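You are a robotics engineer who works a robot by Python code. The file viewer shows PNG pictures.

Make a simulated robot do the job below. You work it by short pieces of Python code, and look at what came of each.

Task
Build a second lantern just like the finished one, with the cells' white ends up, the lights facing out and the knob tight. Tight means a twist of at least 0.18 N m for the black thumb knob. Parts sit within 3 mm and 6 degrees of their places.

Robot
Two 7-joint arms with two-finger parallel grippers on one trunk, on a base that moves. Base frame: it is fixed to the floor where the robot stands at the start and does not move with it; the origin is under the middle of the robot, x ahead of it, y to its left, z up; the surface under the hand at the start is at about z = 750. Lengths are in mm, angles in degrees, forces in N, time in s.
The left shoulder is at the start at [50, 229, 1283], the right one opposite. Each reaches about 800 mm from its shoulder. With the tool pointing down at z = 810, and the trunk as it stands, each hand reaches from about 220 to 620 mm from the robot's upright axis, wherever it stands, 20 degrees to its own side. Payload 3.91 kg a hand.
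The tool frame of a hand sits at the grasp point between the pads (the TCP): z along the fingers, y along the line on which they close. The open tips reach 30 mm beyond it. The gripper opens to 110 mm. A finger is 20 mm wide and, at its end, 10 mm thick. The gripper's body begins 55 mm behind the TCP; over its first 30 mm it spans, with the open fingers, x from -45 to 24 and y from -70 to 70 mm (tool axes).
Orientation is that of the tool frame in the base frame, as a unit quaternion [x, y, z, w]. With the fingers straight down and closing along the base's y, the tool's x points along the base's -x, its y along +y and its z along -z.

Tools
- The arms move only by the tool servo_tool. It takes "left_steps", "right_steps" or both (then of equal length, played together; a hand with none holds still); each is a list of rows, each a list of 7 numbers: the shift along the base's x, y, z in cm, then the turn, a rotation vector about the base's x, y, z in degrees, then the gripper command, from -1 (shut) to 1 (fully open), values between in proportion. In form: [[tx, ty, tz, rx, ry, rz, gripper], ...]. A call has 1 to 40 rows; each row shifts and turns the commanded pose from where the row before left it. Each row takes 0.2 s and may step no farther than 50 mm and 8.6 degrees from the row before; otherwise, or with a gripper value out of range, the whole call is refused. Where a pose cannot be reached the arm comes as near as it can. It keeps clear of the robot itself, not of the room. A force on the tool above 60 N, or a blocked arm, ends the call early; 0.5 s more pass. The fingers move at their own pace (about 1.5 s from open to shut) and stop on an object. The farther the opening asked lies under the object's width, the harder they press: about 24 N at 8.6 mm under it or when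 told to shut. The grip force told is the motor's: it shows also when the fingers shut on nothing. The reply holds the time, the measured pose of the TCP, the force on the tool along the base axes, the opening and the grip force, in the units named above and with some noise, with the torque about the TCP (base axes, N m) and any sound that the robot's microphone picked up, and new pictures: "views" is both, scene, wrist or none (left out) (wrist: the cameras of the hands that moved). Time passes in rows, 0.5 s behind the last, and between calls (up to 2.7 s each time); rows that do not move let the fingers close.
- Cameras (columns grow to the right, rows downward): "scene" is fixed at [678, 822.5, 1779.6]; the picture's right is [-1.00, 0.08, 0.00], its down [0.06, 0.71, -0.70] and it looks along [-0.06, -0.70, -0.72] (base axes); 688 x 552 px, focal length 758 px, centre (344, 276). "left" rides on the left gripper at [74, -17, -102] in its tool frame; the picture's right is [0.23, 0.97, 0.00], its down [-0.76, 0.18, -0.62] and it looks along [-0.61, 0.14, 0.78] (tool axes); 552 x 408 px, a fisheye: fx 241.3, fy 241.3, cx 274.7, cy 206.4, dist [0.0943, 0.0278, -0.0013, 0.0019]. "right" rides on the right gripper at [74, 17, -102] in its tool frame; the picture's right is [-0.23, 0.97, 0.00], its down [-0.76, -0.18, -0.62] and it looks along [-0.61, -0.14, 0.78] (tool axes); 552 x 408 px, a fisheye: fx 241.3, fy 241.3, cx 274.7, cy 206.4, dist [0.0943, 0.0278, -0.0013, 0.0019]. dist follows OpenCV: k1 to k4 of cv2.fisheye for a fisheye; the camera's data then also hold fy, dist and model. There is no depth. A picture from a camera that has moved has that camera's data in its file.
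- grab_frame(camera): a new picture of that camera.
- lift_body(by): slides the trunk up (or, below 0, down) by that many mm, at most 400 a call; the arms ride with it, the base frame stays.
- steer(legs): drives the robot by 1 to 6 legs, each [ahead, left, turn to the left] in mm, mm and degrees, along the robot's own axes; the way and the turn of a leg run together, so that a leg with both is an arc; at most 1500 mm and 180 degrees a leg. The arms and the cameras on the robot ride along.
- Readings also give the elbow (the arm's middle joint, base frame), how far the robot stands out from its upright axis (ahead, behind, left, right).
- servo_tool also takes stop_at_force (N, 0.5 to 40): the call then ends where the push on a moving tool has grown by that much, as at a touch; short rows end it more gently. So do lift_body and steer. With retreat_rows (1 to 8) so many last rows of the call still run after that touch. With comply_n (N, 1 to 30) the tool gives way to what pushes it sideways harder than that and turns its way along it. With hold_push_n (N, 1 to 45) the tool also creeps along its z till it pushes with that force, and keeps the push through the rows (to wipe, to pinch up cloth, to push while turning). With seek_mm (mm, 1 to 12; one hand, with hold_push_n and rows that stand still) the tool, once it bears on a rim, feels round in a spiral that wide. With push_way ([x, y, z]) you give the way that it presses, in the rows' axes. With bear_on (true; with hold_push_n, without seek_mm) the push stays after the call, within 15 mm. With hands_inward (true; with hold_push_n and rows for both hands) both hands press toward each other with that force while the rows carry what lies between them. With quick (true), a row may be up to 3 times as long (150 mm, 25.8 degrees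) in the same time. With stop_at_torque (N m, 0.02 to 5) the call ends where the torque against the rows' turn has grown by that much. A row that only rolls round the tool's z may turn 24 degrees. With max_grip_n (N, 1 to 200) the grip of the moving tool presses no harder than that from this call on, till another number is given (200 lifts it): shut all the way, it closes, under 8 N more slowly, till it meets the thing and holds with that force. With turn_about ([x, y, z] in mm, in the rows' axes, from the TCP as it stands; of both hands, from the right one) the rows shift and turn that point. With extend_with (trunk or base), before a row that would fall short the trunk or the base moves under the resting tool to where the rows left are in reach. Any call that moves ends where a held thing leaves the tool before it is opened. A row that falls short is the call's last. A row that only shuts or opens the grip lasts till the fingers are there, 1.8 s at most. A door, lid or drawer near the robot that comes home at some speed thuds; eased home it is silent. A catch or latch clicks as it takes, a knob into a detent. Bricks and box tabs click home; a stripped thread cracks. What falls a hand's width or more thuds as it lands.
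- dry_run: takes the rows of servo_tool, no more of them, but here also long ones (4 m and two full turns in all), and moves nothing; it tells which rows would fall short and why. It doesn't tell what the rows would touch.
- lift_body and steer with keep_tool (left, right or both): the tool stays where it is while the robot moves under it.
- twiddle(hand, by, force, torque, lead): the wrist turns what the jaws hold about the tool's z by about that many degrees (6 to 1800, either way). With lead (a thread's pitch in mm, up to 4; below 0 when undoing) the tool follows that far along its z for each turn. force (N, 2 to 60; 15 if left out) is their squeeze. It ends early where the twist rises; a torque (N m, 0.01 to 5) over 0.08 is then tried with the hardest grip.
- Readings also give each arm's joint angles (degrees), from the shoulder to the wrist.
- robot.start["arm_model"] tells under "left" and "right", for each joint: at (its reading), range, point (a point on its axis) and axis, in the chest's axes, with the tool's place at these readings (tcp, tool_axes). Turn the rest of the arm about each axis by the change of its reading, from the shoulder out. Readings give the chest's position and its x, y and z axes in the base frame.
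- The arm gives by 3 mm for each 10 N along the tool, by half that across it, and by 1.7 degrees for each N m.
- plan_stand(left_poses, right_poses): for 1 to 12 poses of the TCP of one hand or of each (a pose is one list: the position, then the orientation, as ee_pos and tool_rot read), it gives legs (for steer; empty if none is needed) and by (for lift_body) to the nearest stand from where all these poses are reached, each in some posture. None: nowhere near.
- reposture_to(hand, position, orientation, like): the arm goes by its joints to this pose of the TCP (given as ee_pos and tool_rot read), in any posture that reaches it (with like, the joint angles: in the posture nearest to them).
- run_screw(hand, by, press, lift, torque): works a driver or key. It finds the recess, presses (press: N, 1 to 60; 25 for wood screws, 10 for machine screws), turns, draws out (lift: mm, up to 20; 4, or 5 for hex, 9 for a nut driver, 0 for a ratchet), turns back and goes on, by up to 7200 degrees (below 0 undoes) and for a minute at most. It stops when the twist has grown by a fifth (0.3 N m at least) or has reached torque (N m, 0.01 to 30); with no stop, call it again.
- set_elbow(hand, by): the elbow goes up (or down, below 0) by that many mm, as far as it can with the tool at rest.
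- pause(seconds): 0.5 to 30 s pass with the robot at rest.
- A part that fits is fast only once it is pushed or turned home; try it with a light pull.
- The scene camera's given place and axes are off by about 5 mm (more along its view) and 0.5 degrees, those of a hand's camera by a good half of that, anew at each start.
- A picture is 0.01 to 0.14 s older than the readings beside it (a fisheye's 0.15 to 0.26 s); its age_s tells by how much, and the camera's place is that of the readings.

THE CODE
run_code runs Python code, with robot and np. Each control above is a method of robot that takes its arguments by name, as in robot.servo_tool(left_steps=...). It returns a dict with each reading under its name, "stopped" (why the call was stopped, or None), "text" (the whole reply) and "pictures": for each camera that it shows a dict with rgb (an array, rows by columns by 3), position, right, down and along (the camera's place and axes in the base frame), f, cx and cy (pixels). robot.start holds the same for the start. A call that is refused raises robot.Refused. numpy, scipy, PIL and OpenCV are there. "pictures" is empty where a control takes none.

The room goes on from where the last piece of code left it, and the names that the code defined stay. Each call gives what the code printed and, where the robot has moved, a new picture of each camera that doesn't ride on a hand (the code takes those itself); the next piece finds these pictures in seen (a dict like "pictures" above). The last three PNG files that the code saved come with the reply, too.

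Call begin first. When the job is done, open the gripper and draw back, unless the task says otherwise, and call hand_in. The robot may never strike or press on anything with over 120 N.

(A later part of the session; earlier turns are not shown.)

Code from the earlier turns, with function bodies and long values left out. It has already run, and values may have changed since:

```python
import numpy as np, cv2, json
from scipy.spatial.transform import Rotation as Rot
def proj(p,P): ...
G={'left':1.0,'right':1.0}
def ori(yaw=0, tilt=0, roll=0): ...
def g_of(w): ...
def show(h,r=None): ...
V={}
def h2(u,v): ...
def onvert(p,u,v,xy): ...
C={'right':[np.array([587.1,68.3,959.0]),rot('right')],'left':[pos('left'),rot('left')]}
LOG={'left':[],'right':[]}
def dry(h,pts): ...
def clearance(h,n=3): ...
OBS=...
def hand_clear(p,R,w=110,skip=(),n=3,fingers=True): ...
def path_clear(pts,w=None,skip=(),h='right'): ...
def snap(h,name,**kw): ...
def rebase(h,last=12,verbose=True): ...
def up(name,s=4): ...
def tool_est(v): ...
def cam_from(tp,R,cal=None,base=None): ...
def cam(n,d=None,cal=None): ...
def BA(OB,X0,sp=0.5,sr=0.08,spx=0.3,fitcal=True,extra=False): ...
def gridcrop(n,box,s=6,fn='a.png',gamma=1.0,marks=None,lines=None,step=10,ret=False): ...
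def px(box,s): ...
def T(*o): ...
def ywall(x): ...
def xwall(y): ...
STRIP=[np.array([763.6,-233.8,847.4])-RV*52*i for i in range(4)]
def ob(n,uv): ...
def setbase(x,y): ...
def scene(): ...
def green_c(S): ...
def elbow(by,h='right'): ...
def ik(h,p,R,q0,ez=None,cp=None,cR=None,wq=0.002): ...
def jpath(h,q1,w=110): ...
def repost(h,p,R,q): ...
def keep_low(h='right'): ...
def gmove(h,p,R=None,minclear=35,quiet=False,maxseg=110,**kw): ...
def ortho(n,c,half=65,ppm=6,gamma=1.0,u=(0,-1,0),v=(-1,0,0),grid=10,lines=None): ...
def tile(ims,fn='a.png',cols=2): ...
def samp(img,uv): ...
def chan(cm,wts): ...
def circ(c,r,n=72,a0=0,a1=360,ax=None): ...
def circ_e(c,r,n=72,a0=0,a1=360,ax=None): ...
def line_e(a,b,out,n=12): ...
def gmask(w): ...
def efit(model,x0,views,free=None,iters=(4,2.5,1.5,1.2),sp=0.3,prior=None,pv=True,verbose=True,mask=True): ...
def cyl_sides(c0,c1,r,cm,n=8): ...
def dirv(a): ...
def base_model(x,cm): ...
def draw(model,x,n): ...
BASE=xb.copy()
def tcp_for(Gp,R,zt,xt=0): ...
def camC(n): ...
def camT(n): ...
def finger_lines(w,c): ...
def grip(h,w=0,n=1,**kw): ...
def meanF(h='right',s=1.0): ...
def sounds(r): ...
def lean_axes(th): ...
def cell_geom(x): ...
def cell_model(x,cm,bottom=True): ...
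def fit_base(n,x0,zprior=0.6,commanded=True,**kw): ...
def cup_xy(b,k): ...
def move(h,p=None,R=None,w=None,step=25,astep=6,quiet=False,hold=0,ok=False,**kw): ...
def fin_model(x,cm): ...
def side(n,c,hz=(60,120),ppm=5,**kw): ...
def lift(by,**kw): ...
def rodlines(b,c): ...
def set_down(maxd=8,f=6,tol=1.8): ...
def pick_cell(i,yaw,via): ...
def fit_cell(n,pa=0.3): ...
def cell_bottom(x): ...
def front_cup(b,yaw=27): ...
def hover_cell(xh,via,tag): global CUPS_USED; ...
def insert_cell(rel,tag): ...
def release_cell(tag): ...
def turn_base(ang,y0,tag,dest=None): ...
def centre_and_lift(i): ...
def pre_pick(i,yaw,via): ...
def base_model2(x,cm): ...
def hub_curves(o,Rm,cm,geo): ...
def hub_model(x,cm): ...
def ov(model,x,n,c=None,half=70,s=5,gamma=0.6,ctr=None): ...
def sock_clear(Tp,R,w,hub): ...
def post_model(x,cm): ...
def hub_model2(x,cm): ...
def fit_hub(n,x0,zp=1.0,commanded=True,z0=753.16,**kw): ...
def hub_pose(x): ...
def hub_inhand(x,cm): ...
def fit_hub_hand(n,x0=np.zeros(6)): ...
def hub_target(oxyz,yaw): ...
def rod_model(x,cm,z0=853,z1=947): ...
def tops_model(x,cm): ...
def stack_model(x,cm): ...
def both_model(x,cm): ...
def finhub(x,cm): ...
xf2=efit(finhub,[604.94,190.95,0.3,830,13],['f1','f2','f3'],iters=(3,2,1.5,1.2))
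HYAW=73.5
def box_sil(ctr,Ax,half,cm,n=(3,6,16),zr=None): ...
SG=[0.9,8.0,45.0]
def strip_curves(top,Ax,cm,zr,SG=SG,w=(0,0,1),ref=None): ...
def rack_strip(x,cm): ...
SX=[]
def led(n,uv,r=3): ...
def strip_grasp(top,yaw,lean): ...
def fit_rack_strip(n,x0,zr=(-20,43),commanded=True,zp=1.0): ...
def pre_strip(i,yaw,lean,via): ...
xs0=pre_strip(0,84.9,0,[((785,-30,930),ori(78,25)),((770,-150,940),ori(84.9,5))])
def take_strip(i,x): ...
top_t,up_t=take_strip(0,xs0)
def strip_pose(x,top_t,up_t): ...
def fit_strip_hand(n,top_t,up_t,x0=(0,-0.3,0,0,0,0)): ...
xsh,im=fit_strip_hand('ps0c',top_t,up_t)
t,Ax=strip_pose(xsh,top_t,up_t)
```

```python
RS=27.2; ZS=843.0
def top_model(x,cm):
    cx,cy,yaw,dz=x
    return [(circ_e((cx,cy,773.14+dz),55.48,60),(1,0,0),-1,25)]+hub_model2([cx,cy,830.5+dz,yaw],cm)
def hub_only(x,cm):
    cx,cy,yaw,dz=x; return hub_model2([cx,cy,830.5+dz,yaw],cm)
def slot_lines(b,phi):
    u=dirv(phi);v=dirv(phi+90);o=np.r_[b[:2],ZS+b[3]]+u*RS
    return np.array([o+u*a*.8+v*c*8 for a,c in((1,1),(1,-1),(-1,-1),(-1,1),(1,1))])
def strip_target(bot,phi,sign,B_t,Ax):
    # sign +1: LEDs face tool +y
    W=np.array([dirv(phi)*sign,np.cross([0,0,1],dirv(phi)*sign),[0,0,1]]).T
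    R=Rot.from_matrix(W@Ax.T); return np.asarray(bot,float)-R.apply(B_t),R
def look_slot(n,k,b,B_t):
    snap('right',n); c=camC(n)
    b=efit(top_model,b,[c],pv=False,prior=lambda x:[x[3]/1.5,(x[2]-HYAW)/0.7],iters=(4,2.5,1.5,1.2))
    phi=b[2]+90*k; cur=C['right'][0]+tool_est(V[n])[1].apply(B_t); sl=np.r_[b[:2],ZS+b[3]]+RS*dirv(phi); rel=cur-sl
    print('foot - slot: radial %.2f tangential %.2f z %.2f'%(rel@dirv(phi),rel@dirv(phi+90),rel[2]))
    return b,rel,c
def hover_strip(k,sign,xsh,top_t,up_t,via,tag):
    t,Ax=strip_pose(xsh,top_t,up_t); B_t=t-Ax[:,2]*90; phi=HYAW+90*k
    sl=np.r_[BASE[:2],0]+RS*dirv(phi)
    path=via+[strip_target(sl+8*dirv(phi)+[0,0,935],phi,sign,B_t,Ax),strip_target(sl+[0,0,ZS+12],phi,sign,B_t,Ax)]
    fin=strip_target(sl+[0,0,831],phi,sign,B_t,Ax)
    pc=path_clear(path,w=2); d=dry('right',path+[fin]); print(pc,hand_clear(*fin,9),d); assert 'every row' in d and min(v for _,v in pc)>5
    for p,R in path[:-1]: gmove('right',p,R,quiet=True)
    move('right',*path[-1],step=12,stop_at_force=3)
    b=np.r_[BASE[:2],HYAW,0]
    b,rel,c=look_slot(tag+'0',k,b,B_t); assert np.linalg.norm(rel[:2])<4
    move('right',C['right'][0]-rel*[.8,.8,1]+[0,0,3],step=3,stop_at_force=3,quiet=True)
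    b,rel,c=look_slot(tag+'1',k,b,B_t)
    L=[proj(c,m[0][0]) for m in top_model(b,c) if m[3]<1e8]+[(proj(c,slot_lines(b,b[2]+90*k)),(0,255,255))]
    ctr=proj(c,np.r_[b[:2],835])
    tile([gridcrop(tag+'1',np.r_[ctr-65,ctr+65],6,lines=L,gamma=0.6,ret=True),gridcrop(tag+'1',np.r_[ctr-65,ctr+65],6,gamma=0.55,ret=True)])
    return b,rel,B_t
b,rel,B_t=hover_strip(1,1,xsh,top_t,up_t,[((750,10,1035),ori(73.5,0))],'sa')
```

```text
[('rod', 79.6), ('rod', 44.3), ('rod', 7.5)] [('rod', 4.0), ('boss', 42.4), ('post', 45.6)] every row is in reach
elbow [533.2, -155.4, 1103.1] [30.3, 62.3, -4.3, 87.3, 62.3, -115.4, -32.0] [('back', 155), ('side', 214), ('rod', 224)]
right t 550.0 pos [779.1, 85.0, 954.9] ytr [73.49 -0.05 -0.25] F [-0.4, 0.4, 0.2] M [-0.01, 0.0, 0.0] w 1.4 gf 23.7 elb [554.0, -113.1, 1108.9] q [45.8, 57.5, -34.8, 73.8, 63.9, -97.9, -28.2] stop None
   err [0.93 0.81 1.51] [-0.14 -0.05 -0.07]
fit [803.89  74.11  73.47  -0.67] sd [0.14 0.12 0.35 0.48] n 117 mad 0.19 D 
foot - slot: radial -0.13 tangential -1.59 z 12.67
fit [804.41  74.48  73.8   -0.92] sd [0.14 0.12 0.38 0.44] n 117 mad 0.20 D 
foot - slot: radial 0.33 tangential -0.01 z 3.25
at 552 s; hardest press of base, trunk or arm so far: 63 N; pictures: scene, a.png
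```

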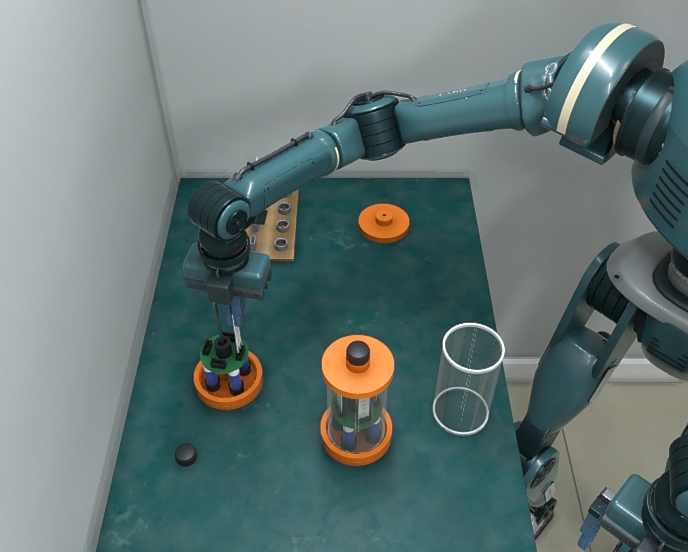

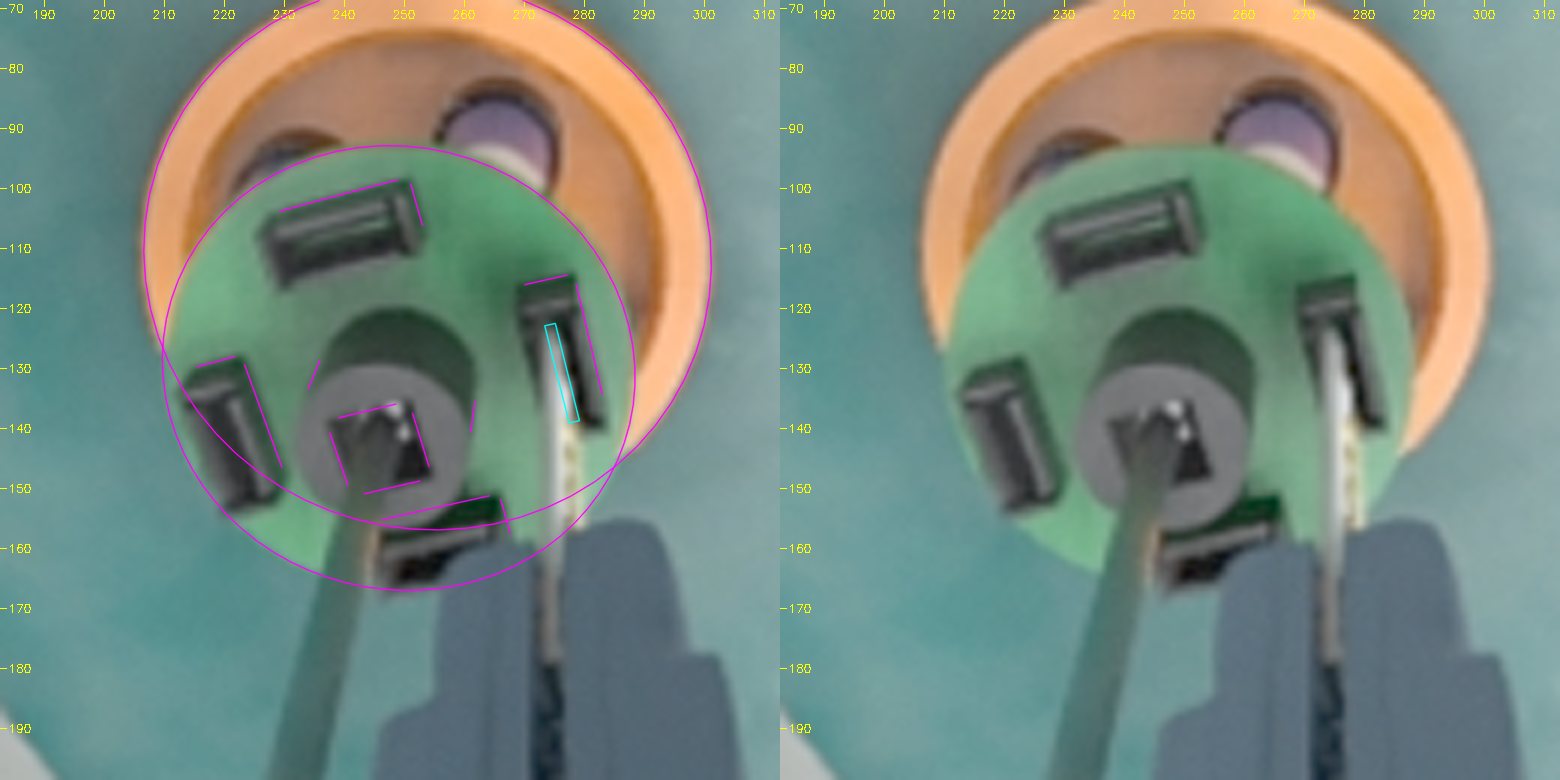

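```python
p=C['right'][0]-np.r_[rel[:2]*0.5,0]; z0=p[2]
r=move('right',p-[0,0,rel[2]+15],step=1,stop_at_force=4,ok=True); print(meanF())
b,rel2,c=look_slot('sa2',1,b,B_t); print('strip top',ZS+rel2[2]+90)
gridcrop('sa2',(190,60,330,200),6,gamma=0.6)
```

```text
right t 557.1 pos [777.8, 83.6, 926.9] ytr [73.42 -0.11 -0.34] F [0.0, 1.1, 3.3] M [0.03, -0.01, 0.0] w 1.4 gf 24.1 elb [551.9, -115.2, 1103.5] q [43.1, 56.9, -35.1, 72.6, 63.3, -94.5, -28.8] stop stopped in row 20 (right hand): the force on the tool changed by as much as was asked; the commanded pose now lies on the row's line, as far along as the tool got
   err [-0.07  0.64  1.44] [-0.23 -0.12 -0.14]
[0.2  0.09 0.63]
fit [804.58  74.88  73.74  -1.91] sd [0.13 0.11 0.47 0.38] n 103 mad 0.17 D 
foot - slot: radial 0.31 tangential 0.48 z -12.57
strip top 920.4255690265644
at 559 s; hardest press of base, trunk or arm so far: 63 N; pictures: scene, a.png
```

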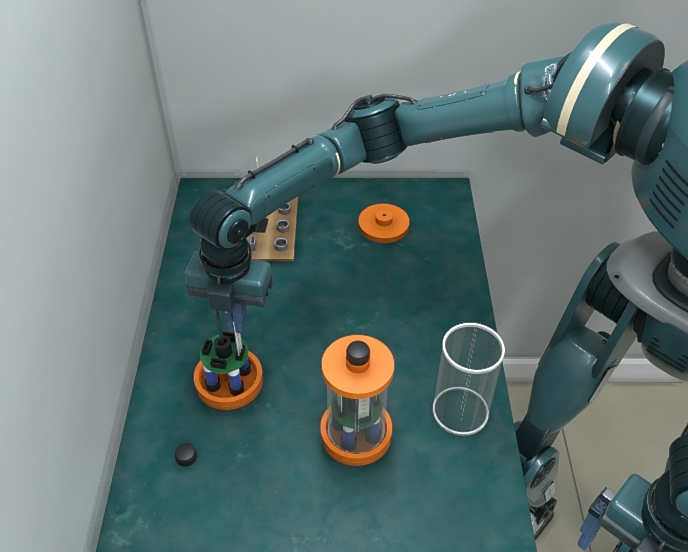

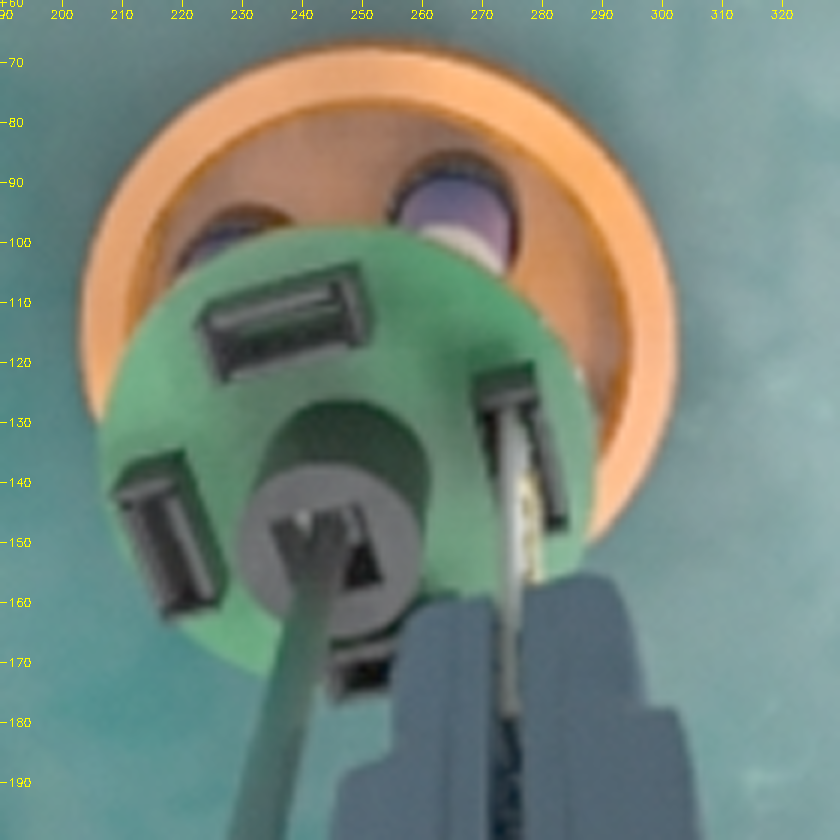

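```python
def release_strip():
    r=grip('right',8); print(sounds(r))
    move('right',C['right'][0]+[0,0,30],step=6,stop_at_force=3,quiet=True)
    move('right',C['right'][0]+[0,0,50],step=15,quiet=True)
release_strip()
def add_strip_obs(k):
    s=np.r_[BASE[:2],0]+RS*dirv(HYAW+90*k); OBS[f'S{k}']=(s[0],s[1],8.2,923)
add_strip_obs(1)
G['right']=g_of(60)
path=[((735,45,1000),ori(20,15)),((715,55,930),ori(5,40))]
print(path_clear(path,w=60),dry('right',path))
for p,R in path: gmove('right',p,R,quiet=True)
snap('right','sv0',save=True)
```

```text
right t 559.8 pos [777.7, 82.6, 927.3] ytr [73.49 -0.11 -0.34] F [0.1, -0.4, 0.5] M [0.02, -0.02, 0.0] w 8.5 gf 0.1 elb [551.9, -115.2, 1103.5] q [43.1, 56.9, -35.1, 72.6, 63.3, -94.4, -28.8] stop None
['hardest press of base, trunk or arm so far: 63 N', 'stops so far: 4']
[('rod', 12.7), ('S1', 30.2)] every row is in reach
elbow [516.0, -186.5, 1107.3] [19.9, 65.9, -7.1, 98.2, 63.3, -95.7, 20.4] [('side', 189), ('rod', 198), ('back', 203)]
at 569 s; hardest press of base, trunk or arm so far: 63 N; pictures: scene, sv0.png
```

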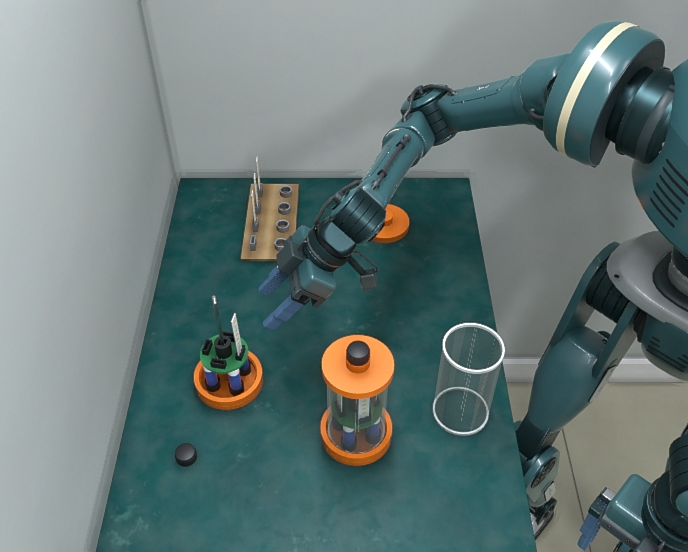

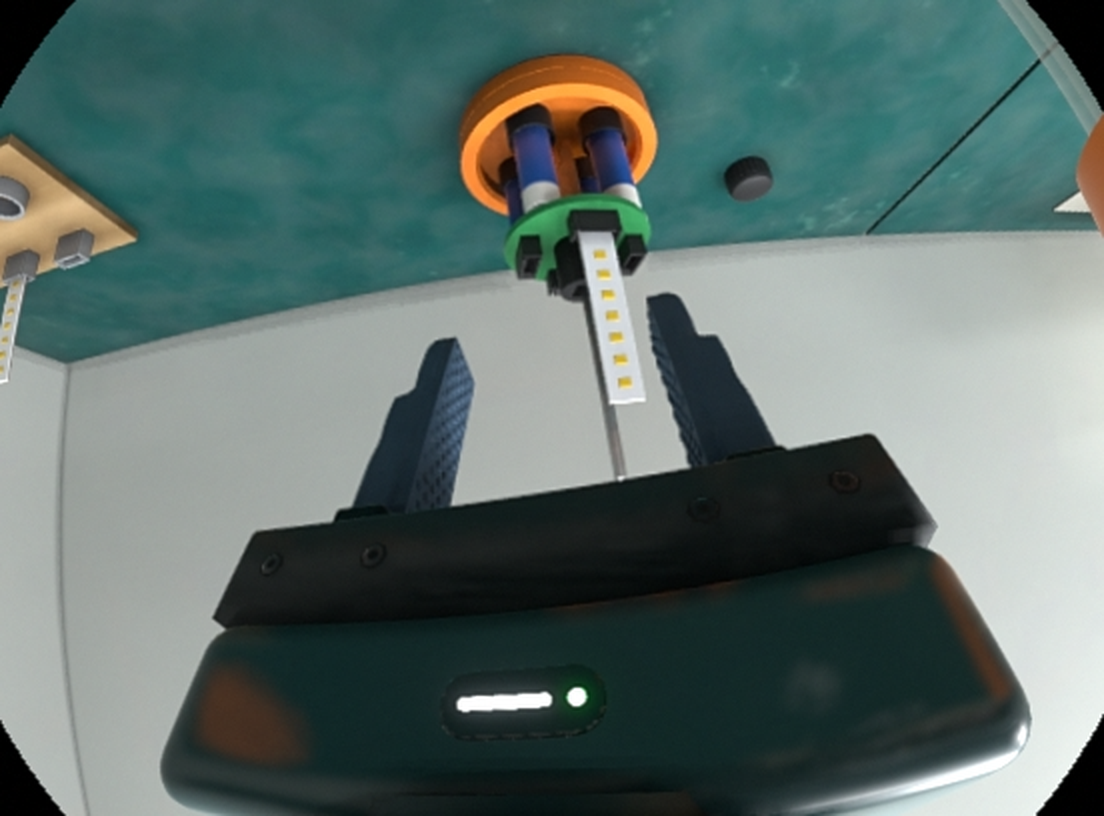

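```python
c=dict(cam('sv0'),w=60)
b=efit(top_model,[*BASE[:2],HYAW,0],[c],pv=False,iters=(4,2.5,1.5,1.2))
for uv in((625,383),(620,359),(603,274),(599,255)):
    cc=led('sv0',h2(*uv),4); print(onvert(c,*cc,b[:2]+28.5*dirv(b[2]+90)[:2])-[0,0,b[3]])
for n in('f1','f2','f3'):
    c=dict(cam(n),w=110); xf=efit(finhub,xf2,[c],pv=False,iters=(3,2,1.5,1.2),free=[0,1,2,3],verbose=False)
    out=[]
    for z in(853.8,863.8,883.8,903.9):
        X=np.r_[xf[:2],z+xf[2]]+28.5*dirv(-76.4); uv=proj(c,X)
        if uv[1]<225: out.append(round(onvert(c,*led(n,uv),X[:2])[2]-xf[2],2))
    print(n,xf,out)
```

```text
fit [804.68  75.43  74.28  -1.2 ] sd [0.34 0.09 0.45 0.27] n 126 mad 0.11 D 
[777.37  82.07 913.67]
[777.36  82.15 903.68]
[777.31  82.58 863.38]
[777.31  82.62 853.15]
f1 [605.65 191.61  -0.24 831.2   13.64] [np.float64(853.0), np.float64(862.89)]
f2 [604.87 192.08   0.58 830.96  13.64] [np.float64(853.19), np.float64(863.13), np.float64(883.29), np.float64(903.39)]
f3 [606.39 191.82  -0.57 830.4   13.64] [np.float64(853.23), np.float64(863.03), np.float64(883.25), np.float64(903.32)]
at 569 s; hardest press of base, trunk or arm so far: 63 N; pictures: none, as the robot has not moved
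```

```python
BASE[:2]=[804.4,75.3]; setbase(*BASE[:2]); HYAW=73.7
xs1=pre_strip(1,84.9,0,[((720,-40,950),ori(30,25)),((750,-170,940),ori(75,5))])
```

```text
[('S1', 34.9), ('S1', 110.5), ('strip1', 42.6), ('strip1', 12.6)] [('strip2', 34.5), ('side', 60.3), ('table', 75.6), ('strip3', 86.0)] every row is in reach
elbow [450.5, -256.9, 1128.5] [-28.1, 68.7, 36.4, 76.8, 74.8, -89.2, -58.1] [('side', 111), ('back', 149), ('strip1', 249)]
elbow [459.2, -236.6, 1104.0] [-15.6, 64.7, 40.1, 56.2, 57.4, -93.6, -89.9] [('side', 119), ('back', 130), ('strip1', 216)]
right t 579.2 pos [755.4, -284.9, 892.7] ytr [84.57  0.01 -0.16] F [-0.4, -0.9, -0.7] M [-0.02, -0.04, -0.02] w 17.9 gf 0.1 elb [460.9, -236.9, 1094.2] q [-13.0, 63.3, 35.6, 52.8, 57.0, -89.5, -91.2] stop None
[('side', 118), ('back', 130), ('strip1', 185)] recent err [-1.89  0.9   1.39  0.03 -0.14 -0.22]
fit [ 759.98 -286.44  847.18] sd [0.21 0.57 0.93] n 39 mad 0.43 D 
off [ 1.5  -1.03 -0.42]
fit [ 759.35 -286.97  847.  ] sd [0.23 0.87 0.92] n 23 mad 0.12 D 
off2 [-0.62 -0.53 -0.19]
at 582 s; hardest press of base, trunk or arm so far: 63 N; pictures: scene, a.png
```

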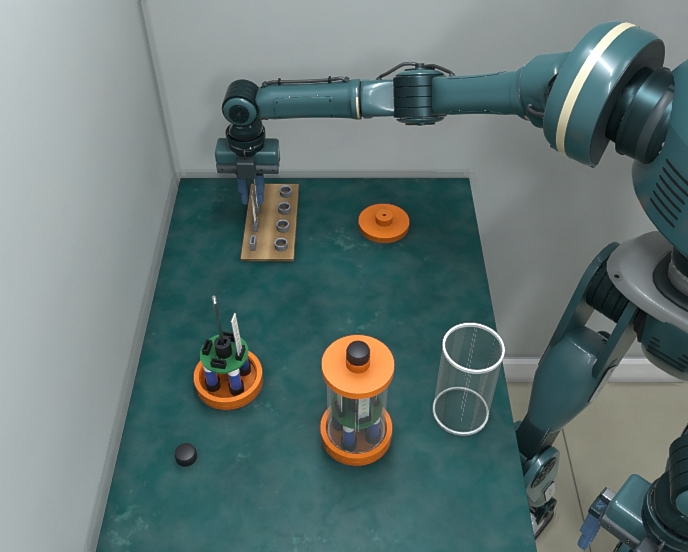

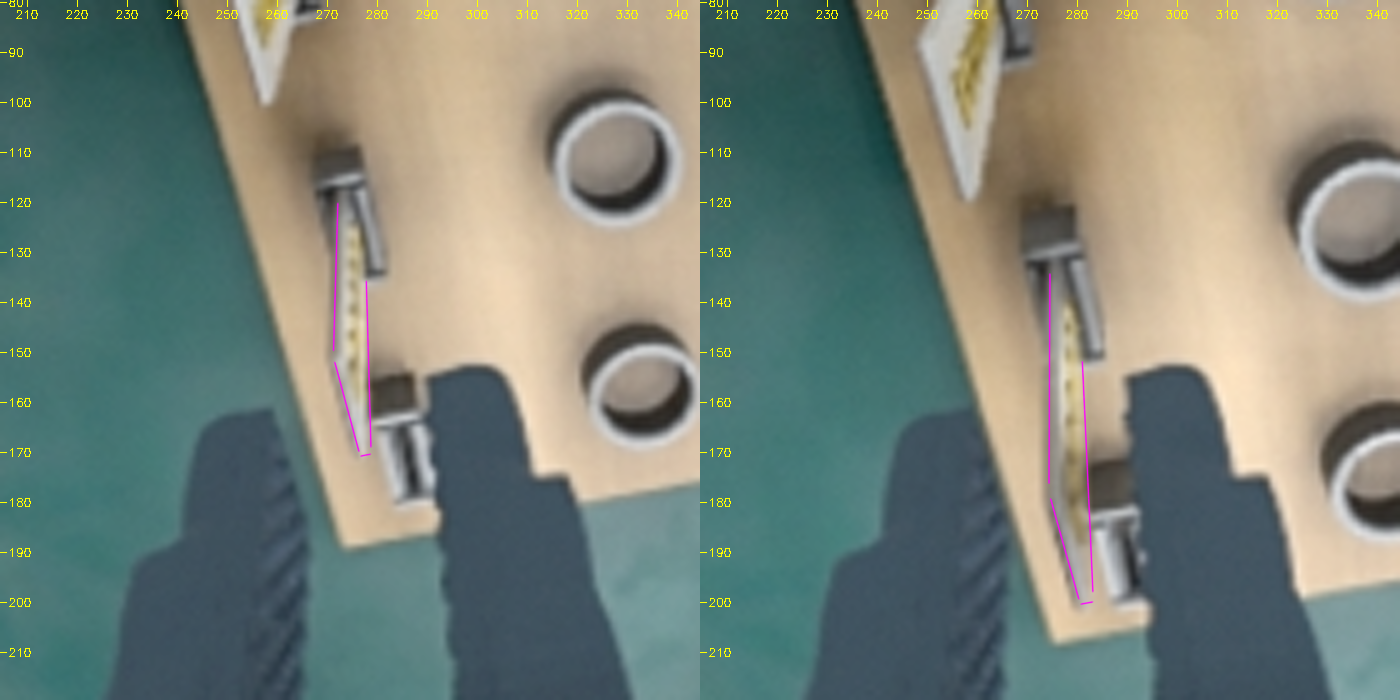

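```python
top_t,up_t=take_strip(1,xs1)
gmove('right',(755,-190,935),quiet=True)
gmove('right',(735,-90,1000),ori(60,0),quiet=True)
snap('right','ps1c'); xsh,im=fit_strip_hand('ps1c',top_t,up_t); tile([im],'b.png',cols=1)
t,Ax=strip_pose(xsh,top_t,up_t); print('bottom',t-Ax[:,2]*90)
b,rel,B_t=hover_strip(0,1,xsh,top_t,up_t,[((735,10,1036),ori(20,0)),((750,105,1036),ori(-16.3,0))],'sb')
```

```text
lateral 0.8742096913767142
fit [ 758.67 -287.19  846.96] sd [0.23 0.86 0.92] n 23 mad 0.08 D 
lateral 0.8832832048081212
fit [ 759.07 -286.21  847.09] sd [0.24 0.81 0.93] n 30 mad 0.20 D 
lateral -0.09443888014524926
top in tool [-0.13 -0.35  8.09]
right t 586.5 pos [758.1, -285.8, 856.9] ytr [84.57  0.1  -0.4 ] F [0.6, -0.6, -0.2] M [-0.01, -0.06, 0.0] w 1.5 gf 24.1 elb [464.3, -222.2, 1082.6] q [-7.9, 61.8, 29.8, 47.0, 56.0, -84.6, -93.7] stop None
[-0.04 -0.02  0.21] [ 0.62 -0.43  0.13] ['hardest press of base, trunk or arm so far: 63 N', 'stops so far: 4']
[-0.07  0.11 -0.19]
right t 594.6 pos [752.1, -189.6, 939.2] ytr [84.57  0.09 -0.24] F [0.5, 0.4, 0.7] M [0.02, 0.0, 0.0] w 1.5 gf 23.6 elb [455.5, -233.0, 1087.1] q [-12.6, 61.7, 34.7, 74.3, 57.3, -99.8, -73.2] stop None
   err [-2.9  0.4  4.2] [ 0.07 -0.25 -0.33]
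Traceback (most recent call last):
  File "code83", line 3, in <module>
    gmove('right',(755,-190,935),quiet=True)
    ~~~~~^^^^^^^^^^^^^^^^^^^^^^^^^^^^^^^^^^^
  File "code37", line 20, in gmove
    move(h,p0+(p-p0)*f,Rot.from_rotvec(rv*f)*R0_,quiet=True,**kw)
    ~~~~^^^^^^^^^^^^^^^^^^^^^^^^^^^^^^^^^^^^^^^^^^^^^^^^^^^^^^^^^
  File "code46", line 23, in move
    if bad and not r['stopped'] and not ok: raise Stop('fell short')
                                            ^^^^^^^^^^^^^^^^^^^^^^^^
Stop: fell short
at 595 s; hardest press of base, trunk or arm so far: 63 N; pictures: scene
```

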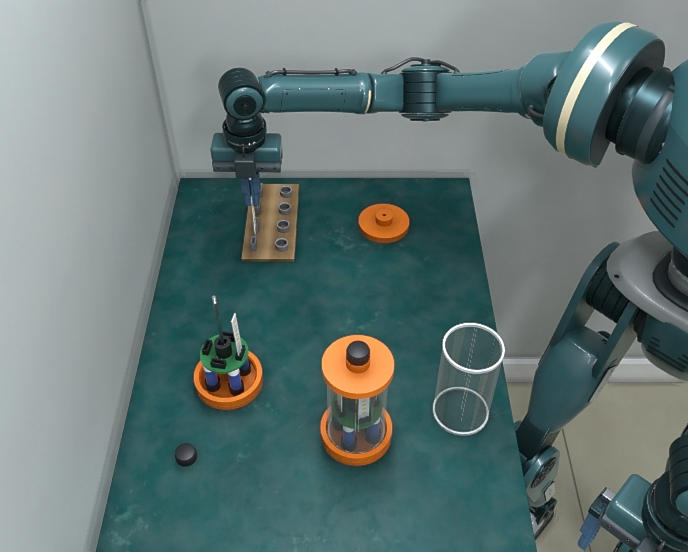

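```python
rebase('right',last=8)
gmove('right',(735,-90,1000),ori(60,0),quiet=True)
snap('right','ps1c'); xsh,im=fit_strip_hand('ps1c',top_t,up_t); tile([im],'b.png',cols=1)
t,Ax=strip_pose(xsh,top_t,up_t); print('bottom',t-Ax[:,2]*90)
b,rel,B_t=hover_strip(0,1,xsh,top_t,up_t,[((735,10,1036),ori(20,0)),((750,105,1036),ori(-16.3,0))],'sb')
```

```text
rebase [-1.19  0.48  2.32  0.07 -0.25 -0.32] sd [1.2  0.55 0.85 0.04 0.07 0.03] 8
elbow [477.4, -217.4, 1093.9] [-2.2, 63.8, 25.9, 89.7, 62.1, -110.8, -30.5] [('side', 152), ('back', 163), ('rod', 237)]
fit [ 0.4   0.22  0.08  0.09 -0.56 -0.23] sd [0.44 0.25 0.59 0.27 0.4  0.39] n 31 mad 0.23 D 
bottom [-1.18  0.34 98.01]
[('rod', 88.6), ('rod', 61.1), ('rod', 42.6), ('rod', 7.1)] [('rod', 3.7), ('S1', 10.3), ('boss', 42.0)] every row is in reach
elbow [522.0, -172.0, 1110.2] [26.0, 64.4, -2.7, 91.5, 65.7, -114.1, 24.4] [('back', 170), ('side', 201), ('rod', 227)]
right t 607.7 pos [811.4, 100.1, 951.0] ytr [-15.98  -0.26   0.2 ] F [0.3, 0.8, 0.1] M [0.01, 0.0, 0.03] w 1.5 gf 24.3 elb [569.9, -73.0, 1118.5] q [54.8, 51.8, -40.1, 59.7, 61.8, -96.2, 54.7] stop None
   err [-0.24 -1.22 -2.02] [ 0.21 -0.29  0.08]
fit [803.97  76.15  74.05  -0.35] sd [0.14 0.14 0.36 0.46] n 116 mad 0.22 D 
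foot - slot: radial -0.09 tangential -1.20 z 12.36
fit [804.49  75.31  73.94  -0.27] sd [0.14 0.15 0.36 0.47] n 107 mad 0.21 D 
foot - slot: radial 0.55 tangential 0.62 z 2.92
at 610 s; hardest press of base, trunk or arm so far: 63 N; pictures: scene, b.png, a.png
```

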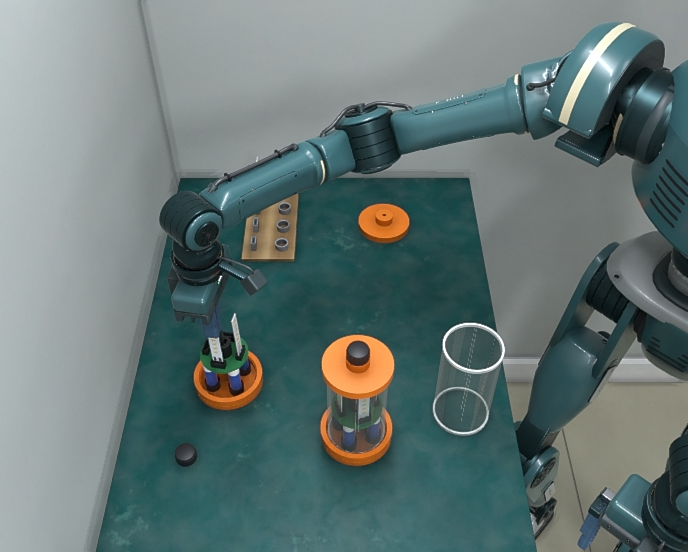

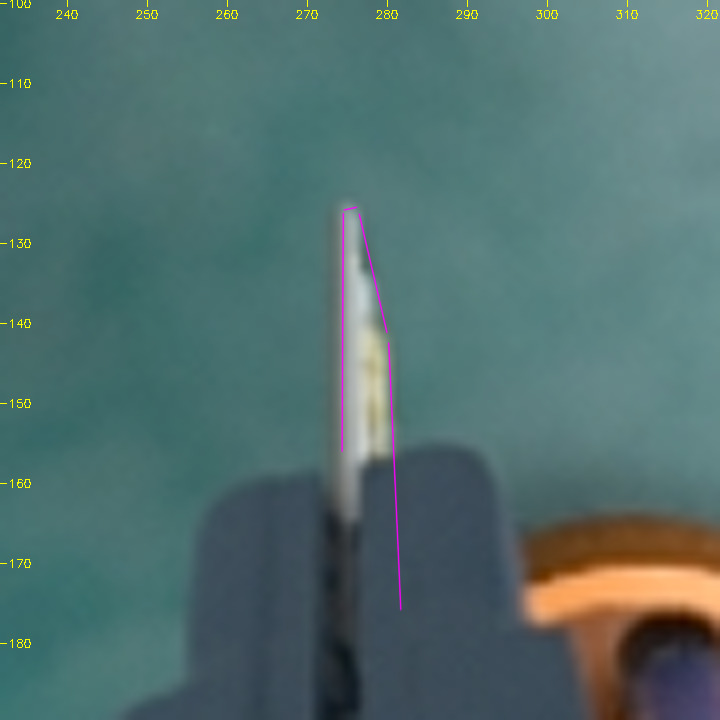

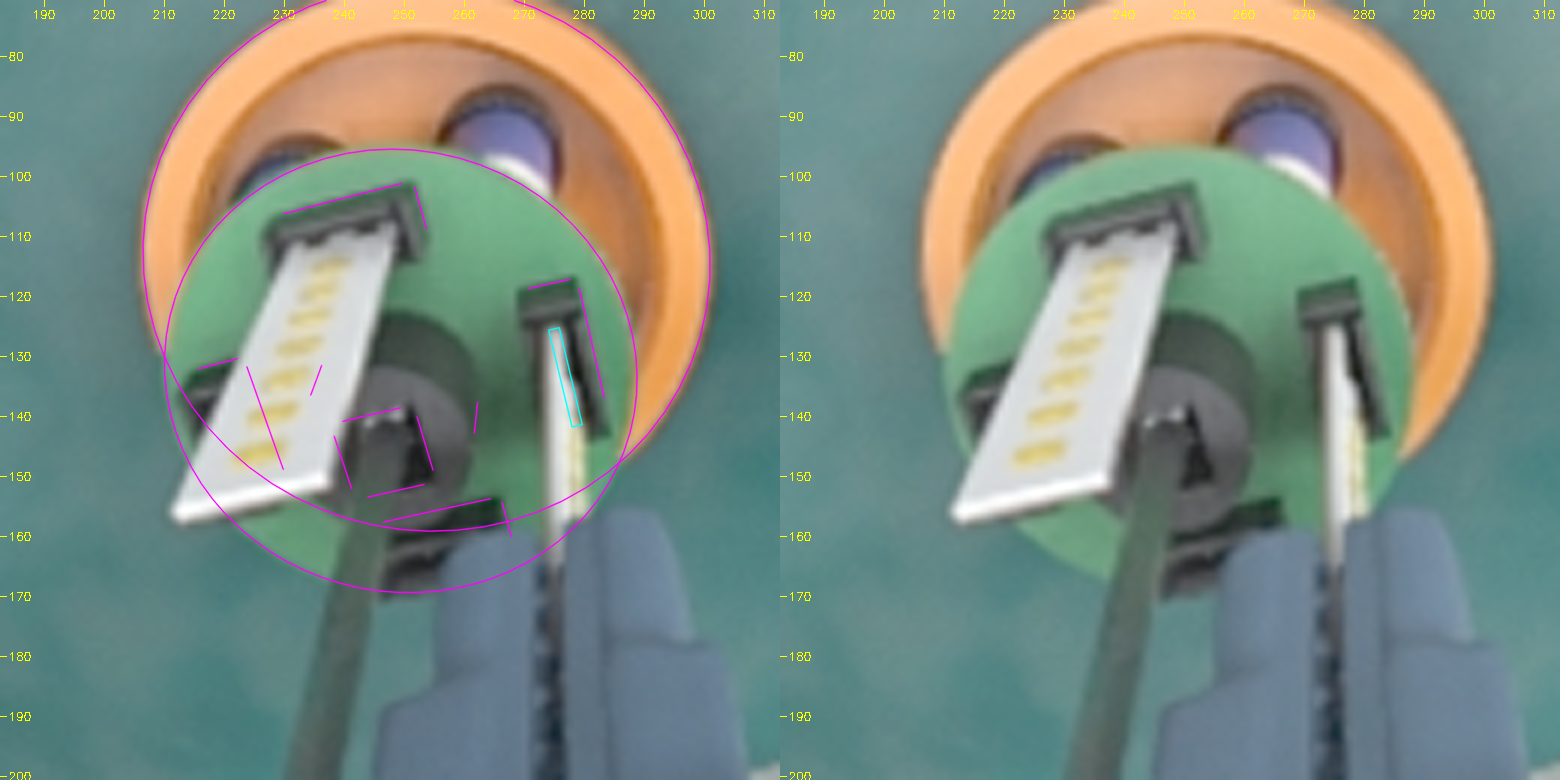

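```python
def insert_strip(k,b,rel,B_t,tag):
    p=C['right'][0]-np.r_[rel[:2]*0.55,0]
    r=move('right',p-[0,0,rel[2]+17],step=1,stop_at_force=4,ok=True); print(meanF())
    b,rel2,c=look_slot(tag,k,b,B_t)
    gridcrop(tag,(190,60,350,200),5,'b.png',gamma=0.6)
    return rel2
rel2=insert_strip(0,b,rel,B_t,'sb2')
if rel2[2]<-10: release_strip(); add_strip_obs(0)
```

```text
right t 614.5 pos [810.5, 100.4, 929.4] ytr [-15.98  -0.26   0.2 ] F [0.3, 0.0, 1.0] M [0.0, -0.03, 0.02] w 1.5 gf 24.2 elb [565.1, -75.5, 1113.2] q [52.8, 50.8, -40.1, 58.5, 61.2, -93.6, 54.4] stop stopped in row 19 (right hand): the force on the tool changed by as much as was asked; the commanded pose now lies on the row's line, as far along as the tool got
   err [-0.48 -0.87  5.66] [ 0.21 -0.29  0.08]
[ 0.09 -0.12  0.61]
fit [804.28  75.14  74.1   -0.72] sd [0.13 0.15 0.36 0.5 ] n 103 mad 0.28 D 
foot - slot: radial 0.58 tangential 0.15 z -10.90
right t 617.0 pos [809.9, 102.4, 927.4] ytr [-15.98  -0.26   0.2 ] F [-0.3, 0.6, 0.0] M [0.02, -0.01, -0.03] w 8.8 gf 0.1 elb [562.5, -71.2, 1108.9] q [52.7, 50.8, -40.1, 58.4, 61.2, -93.4, 54.4] stop None
['hardest press of base, trunk or arm so far: 63 N', 'stops so far: 4']
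at 620 s; hardest press of base, trunk or arm so far: 63 N; pictures: scene, b.png
```

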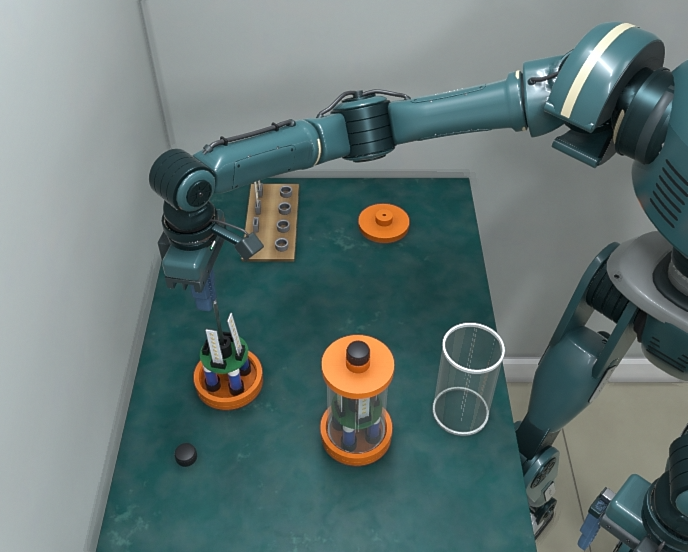

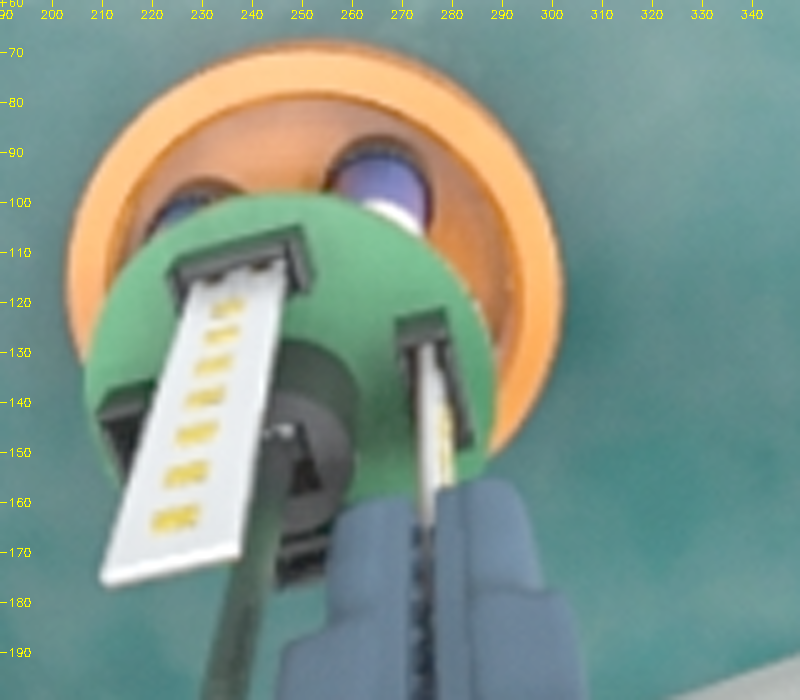

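```python
gmove('right',(780,70,1012),ori(-16,0),quiet=True)
gmove('right',(735,-60,990),ori(-40,12))
for i in(2,3):
    for lean in(15,20,25):
        Tp,Rp=strip_grasp(STRIP[i],-95.1,lean); q,e=ik('right',Tp,Rp,[-20,55,45,50,30,-90,90],ez=1080)
        print(i,lean,hand_clear(Tp,Rp,18,n=3,skip=(f'strip{i}',)),q,round(e,1),dry('right',[((740,-250,930),Rp),(Tp+[0,0,60],Rp),(Tp,Rp)]))
```

```text
elbow [505.8, -225.6, 1176.1] [7.5, 81.2, -6.8, 95.8, 72.0, -90.8, 83.1] [('side', 145), ('back', 187), ('rod', 199)]
elbow [484.5, -232.4, 1133.7] [-8.9, 72.1, 16.7, 99.1, 61.5, -98.1, 83.4] [('side', 136), ('back', 198), ('rod', 208)]
right t 626.1 pos [735.2, -59.0, 991.1] ytr [-39.8   12.05   0.45] F [-0.7, -1.1, 0.7] M [-0.03, 0.0, 0.0] w 8.8 gf 0.0 elb [484.5, -232.4, 1133.7] q [-8.9, 72.1, 16.7, 99.1, 61.5, -98.1, 83.4] stop None
   err [ 0.1   0.8   0.9   0.43 -0.37  0.2 ] clr [('side', 136), ('back', 198), ('rod', 208)]
2 15 [('strip3', 32.3), ('table', 73.4), ('side', 89.0)] [ -5.67  60.99  28.65  45.75  39.55 -83.34  87.28] 0.0 every row is in reach
2 20 [('strip3', 31.6), ('table', 72.8), ('side', 96.4)] [ -6.52  61.23  24.84  48.38  37.44 -83.24  91.77] 0.0 every row is in reach
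2 25 [('strip3', 31.1), ('table', 72.4), ('side', 99.8)] [ -6.44  61.48  20.71  50.21  34.82 -83.44  95.91] 0.0 every row is in reach
3 15 [('strip2', 29.8), ('side', 36.8), ('table', 73.4)] [  9.    59.13  45.34  30.11  14.92 -80.13  70.55] 0.0 every row is in reach
3 20 [('strip2', 27.8), ('side', 44.1), ('table', 72.8)] [  1.27  60.4   34.11  35.34  25.64 -79.28  78.9 ] 0.0 every row is in reach
3 25 [('strip2', 25.5), ('side', 47.6), ('table', 72.4)] [ -2.05  60.92  28.03  38.9   27.55 -78.79  84.97] 0.0 every row is in reach
at 626 s; hardest press of base, trunk or arm so far: 63 N; pictures: scene
```

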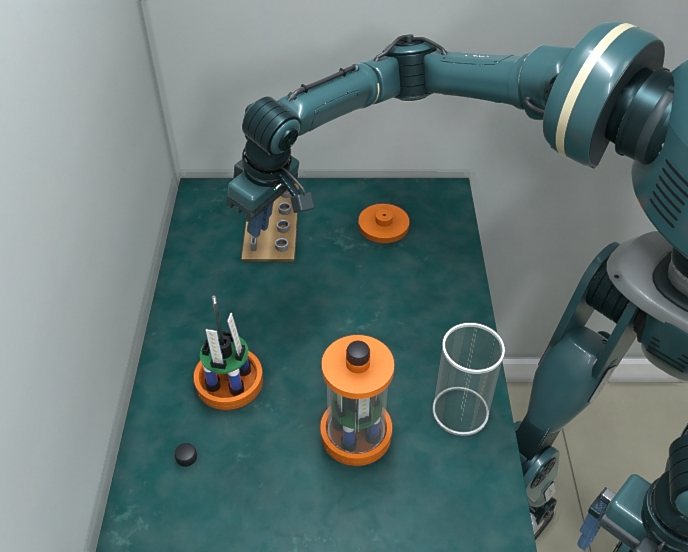

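```python
xs2=pre_strip(2,-95.1,20,[((745,-230,940),ori(-90,20))])
```

```text
[('strip2', 103.9), ('strip2', 39.9), ('strip2', 10.1)] [('strip3', 31.6), ('table', 72.8), ('side', 96.4), ('back', 103.2)] every row is in reach
right t 632.1 pos [754.5, -329.6, 889.7] ytr [-94.59  19.97  -0.1 ] F [0.2, 0.2, 0.6] M [0.04, -0.05, 0.01] w 17.7 gf 0.0 elb [463.4, -236.2, 1102.6] q [-14.0, 65.1, 28.0, 54.0, 43.3, -86.7, 93.8] stop None
[('back', 125), ('side', 131), ('strip2', 180)] recent err [-1.4   0.83  0.43  0.1  -0.05  0.47]
fit [ 754.05 -337.07  847.63] sd [0.23 0.92 0.83] n 27 mad 0.10 D 
off [-0.26  0.05  0.03]
fit [ 753.34 -336.87  847.54] sd [0.37 1.48 0.99] n 17 mad 0.10 D 
off2 [-0.71  0.2  -0.09]
at 635 s; hardest press of base, trunk or arm so far: 63 N; pictures: scene, a.png
```

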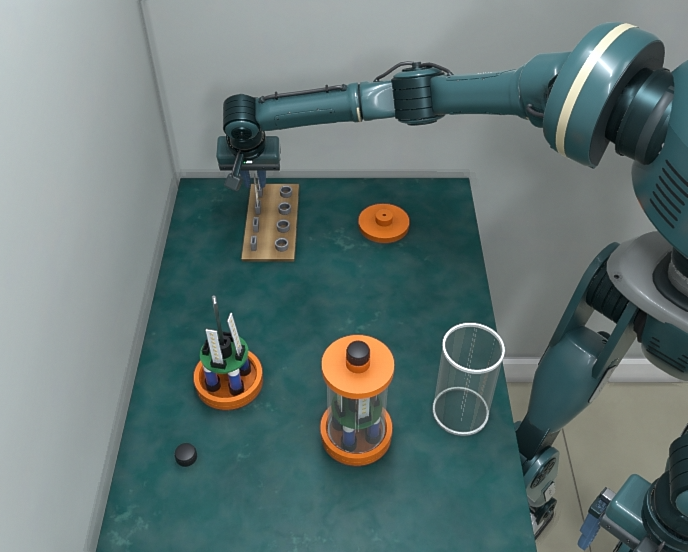

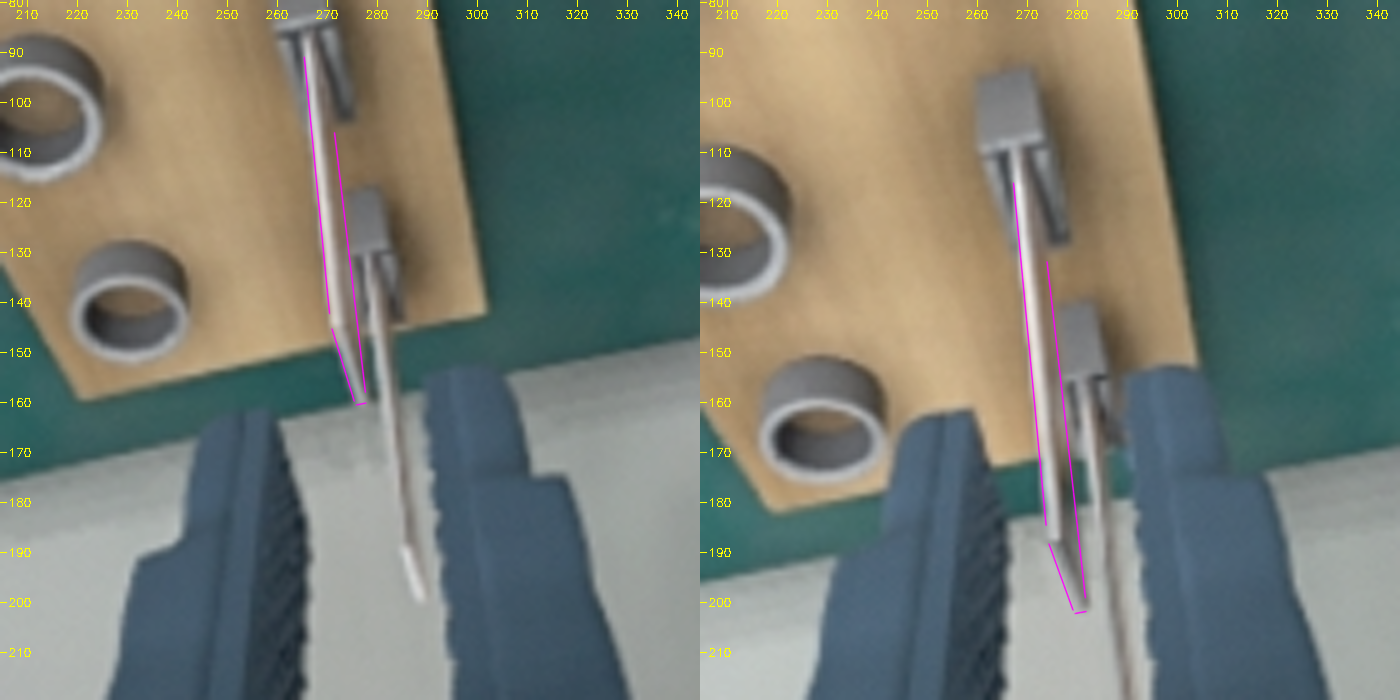

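```python
top_t,up_t=take_strip(2,xs2)
gmove('right',(750,-220,945),ori(-80,20),quiet=True)
gmove('right',(735,-110,990),ori(0,20),quiet=True)
snap('right','ps2c'); 
def fit_strip_hand(n,top_t,up_t,x0=(0,-0.1,0,0,0,0),near_only=False):
    c=camT(n)
    def m(x,cm):
        t,Ax=strip_pose(x,top_t,up_t)
        if not near_only: return strip_curves(t,Ax,cm,(-44,15))
        e=t+Ax[:,1]*8.05
        return [(line_e(e-Ax[:,2]*89,e-Ax[:,2]*30,Ax[:,0],20),(1,0,0.5),'r',10),(line_e(e-Ax[:,2]*91.5-Ax[:,0]*.3,e-Ax[:,2]*91.5+Ax[:,0]*.3,-Ax[:,2],4),(1,0,0.5),-1,10)]
    x=efit(m,x0,[c],pv=False,iters=(3,2,1.5),mask=False,prior=lambda x:list((x-np.array([0,-0.1,0,0,0,0]))/np.array([0.6,0.3,0.6,0.7,0.7,0.4])))
    return x,ov(m,x,n,c,half=60,s=6,gamma=0.8,ctr=(272,140))
xsh,im=fit_strip_hand('ps2c',top_t,up_t,near_only=True); tile([im,gridcrop('ps2c',(212,80,332,200),6,ret=True,gamma=0.8)],'b.png')
t,Ax=strip_pose(xsh,top_t,up_t); print('bottom',t-Ax[:,2]*90,(t-Ax[:,2]*90)@np.array(lean_axes(20)).T)
```

```text
lateral -0.42485084550786417
top in tool [-3.59 -0.76  8.7 ]
right t 637.5 pos [754.0, -329.6, 855.4] ytr [-94.66  20.06  -0.16] F [-0.7, -0.5, -0.3] M [0.02, 0.04, -0.01] w 1.4 gf 23.7 elb [466.1, -224.3, 1084.7] q [-8.1, 63.0, 21.9, 48.6, 41.5, -82.2, 93.0] stop None
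[-0.17 -0.1  -0.09] [-0.79  0.18  0.16] ['hardest press of base, trunk or arm so far: 63 N', 'stops so far: 4']
[-0.07 -0.22 -0.1 ]
fit [ 0.24 -0.13  0.17  0.01 -0.48  0.01] sd [0.51 0.19 0.57 0.22 0.44 0.4 ] n 24 mad 0.05 D 
bottom [26.28 -0.12 93.42] [  7.26  -0.12 -96.78]
at 652 s; hardest press of base, trunk or arm so far: 63 N; pictures: scene, b.png
```

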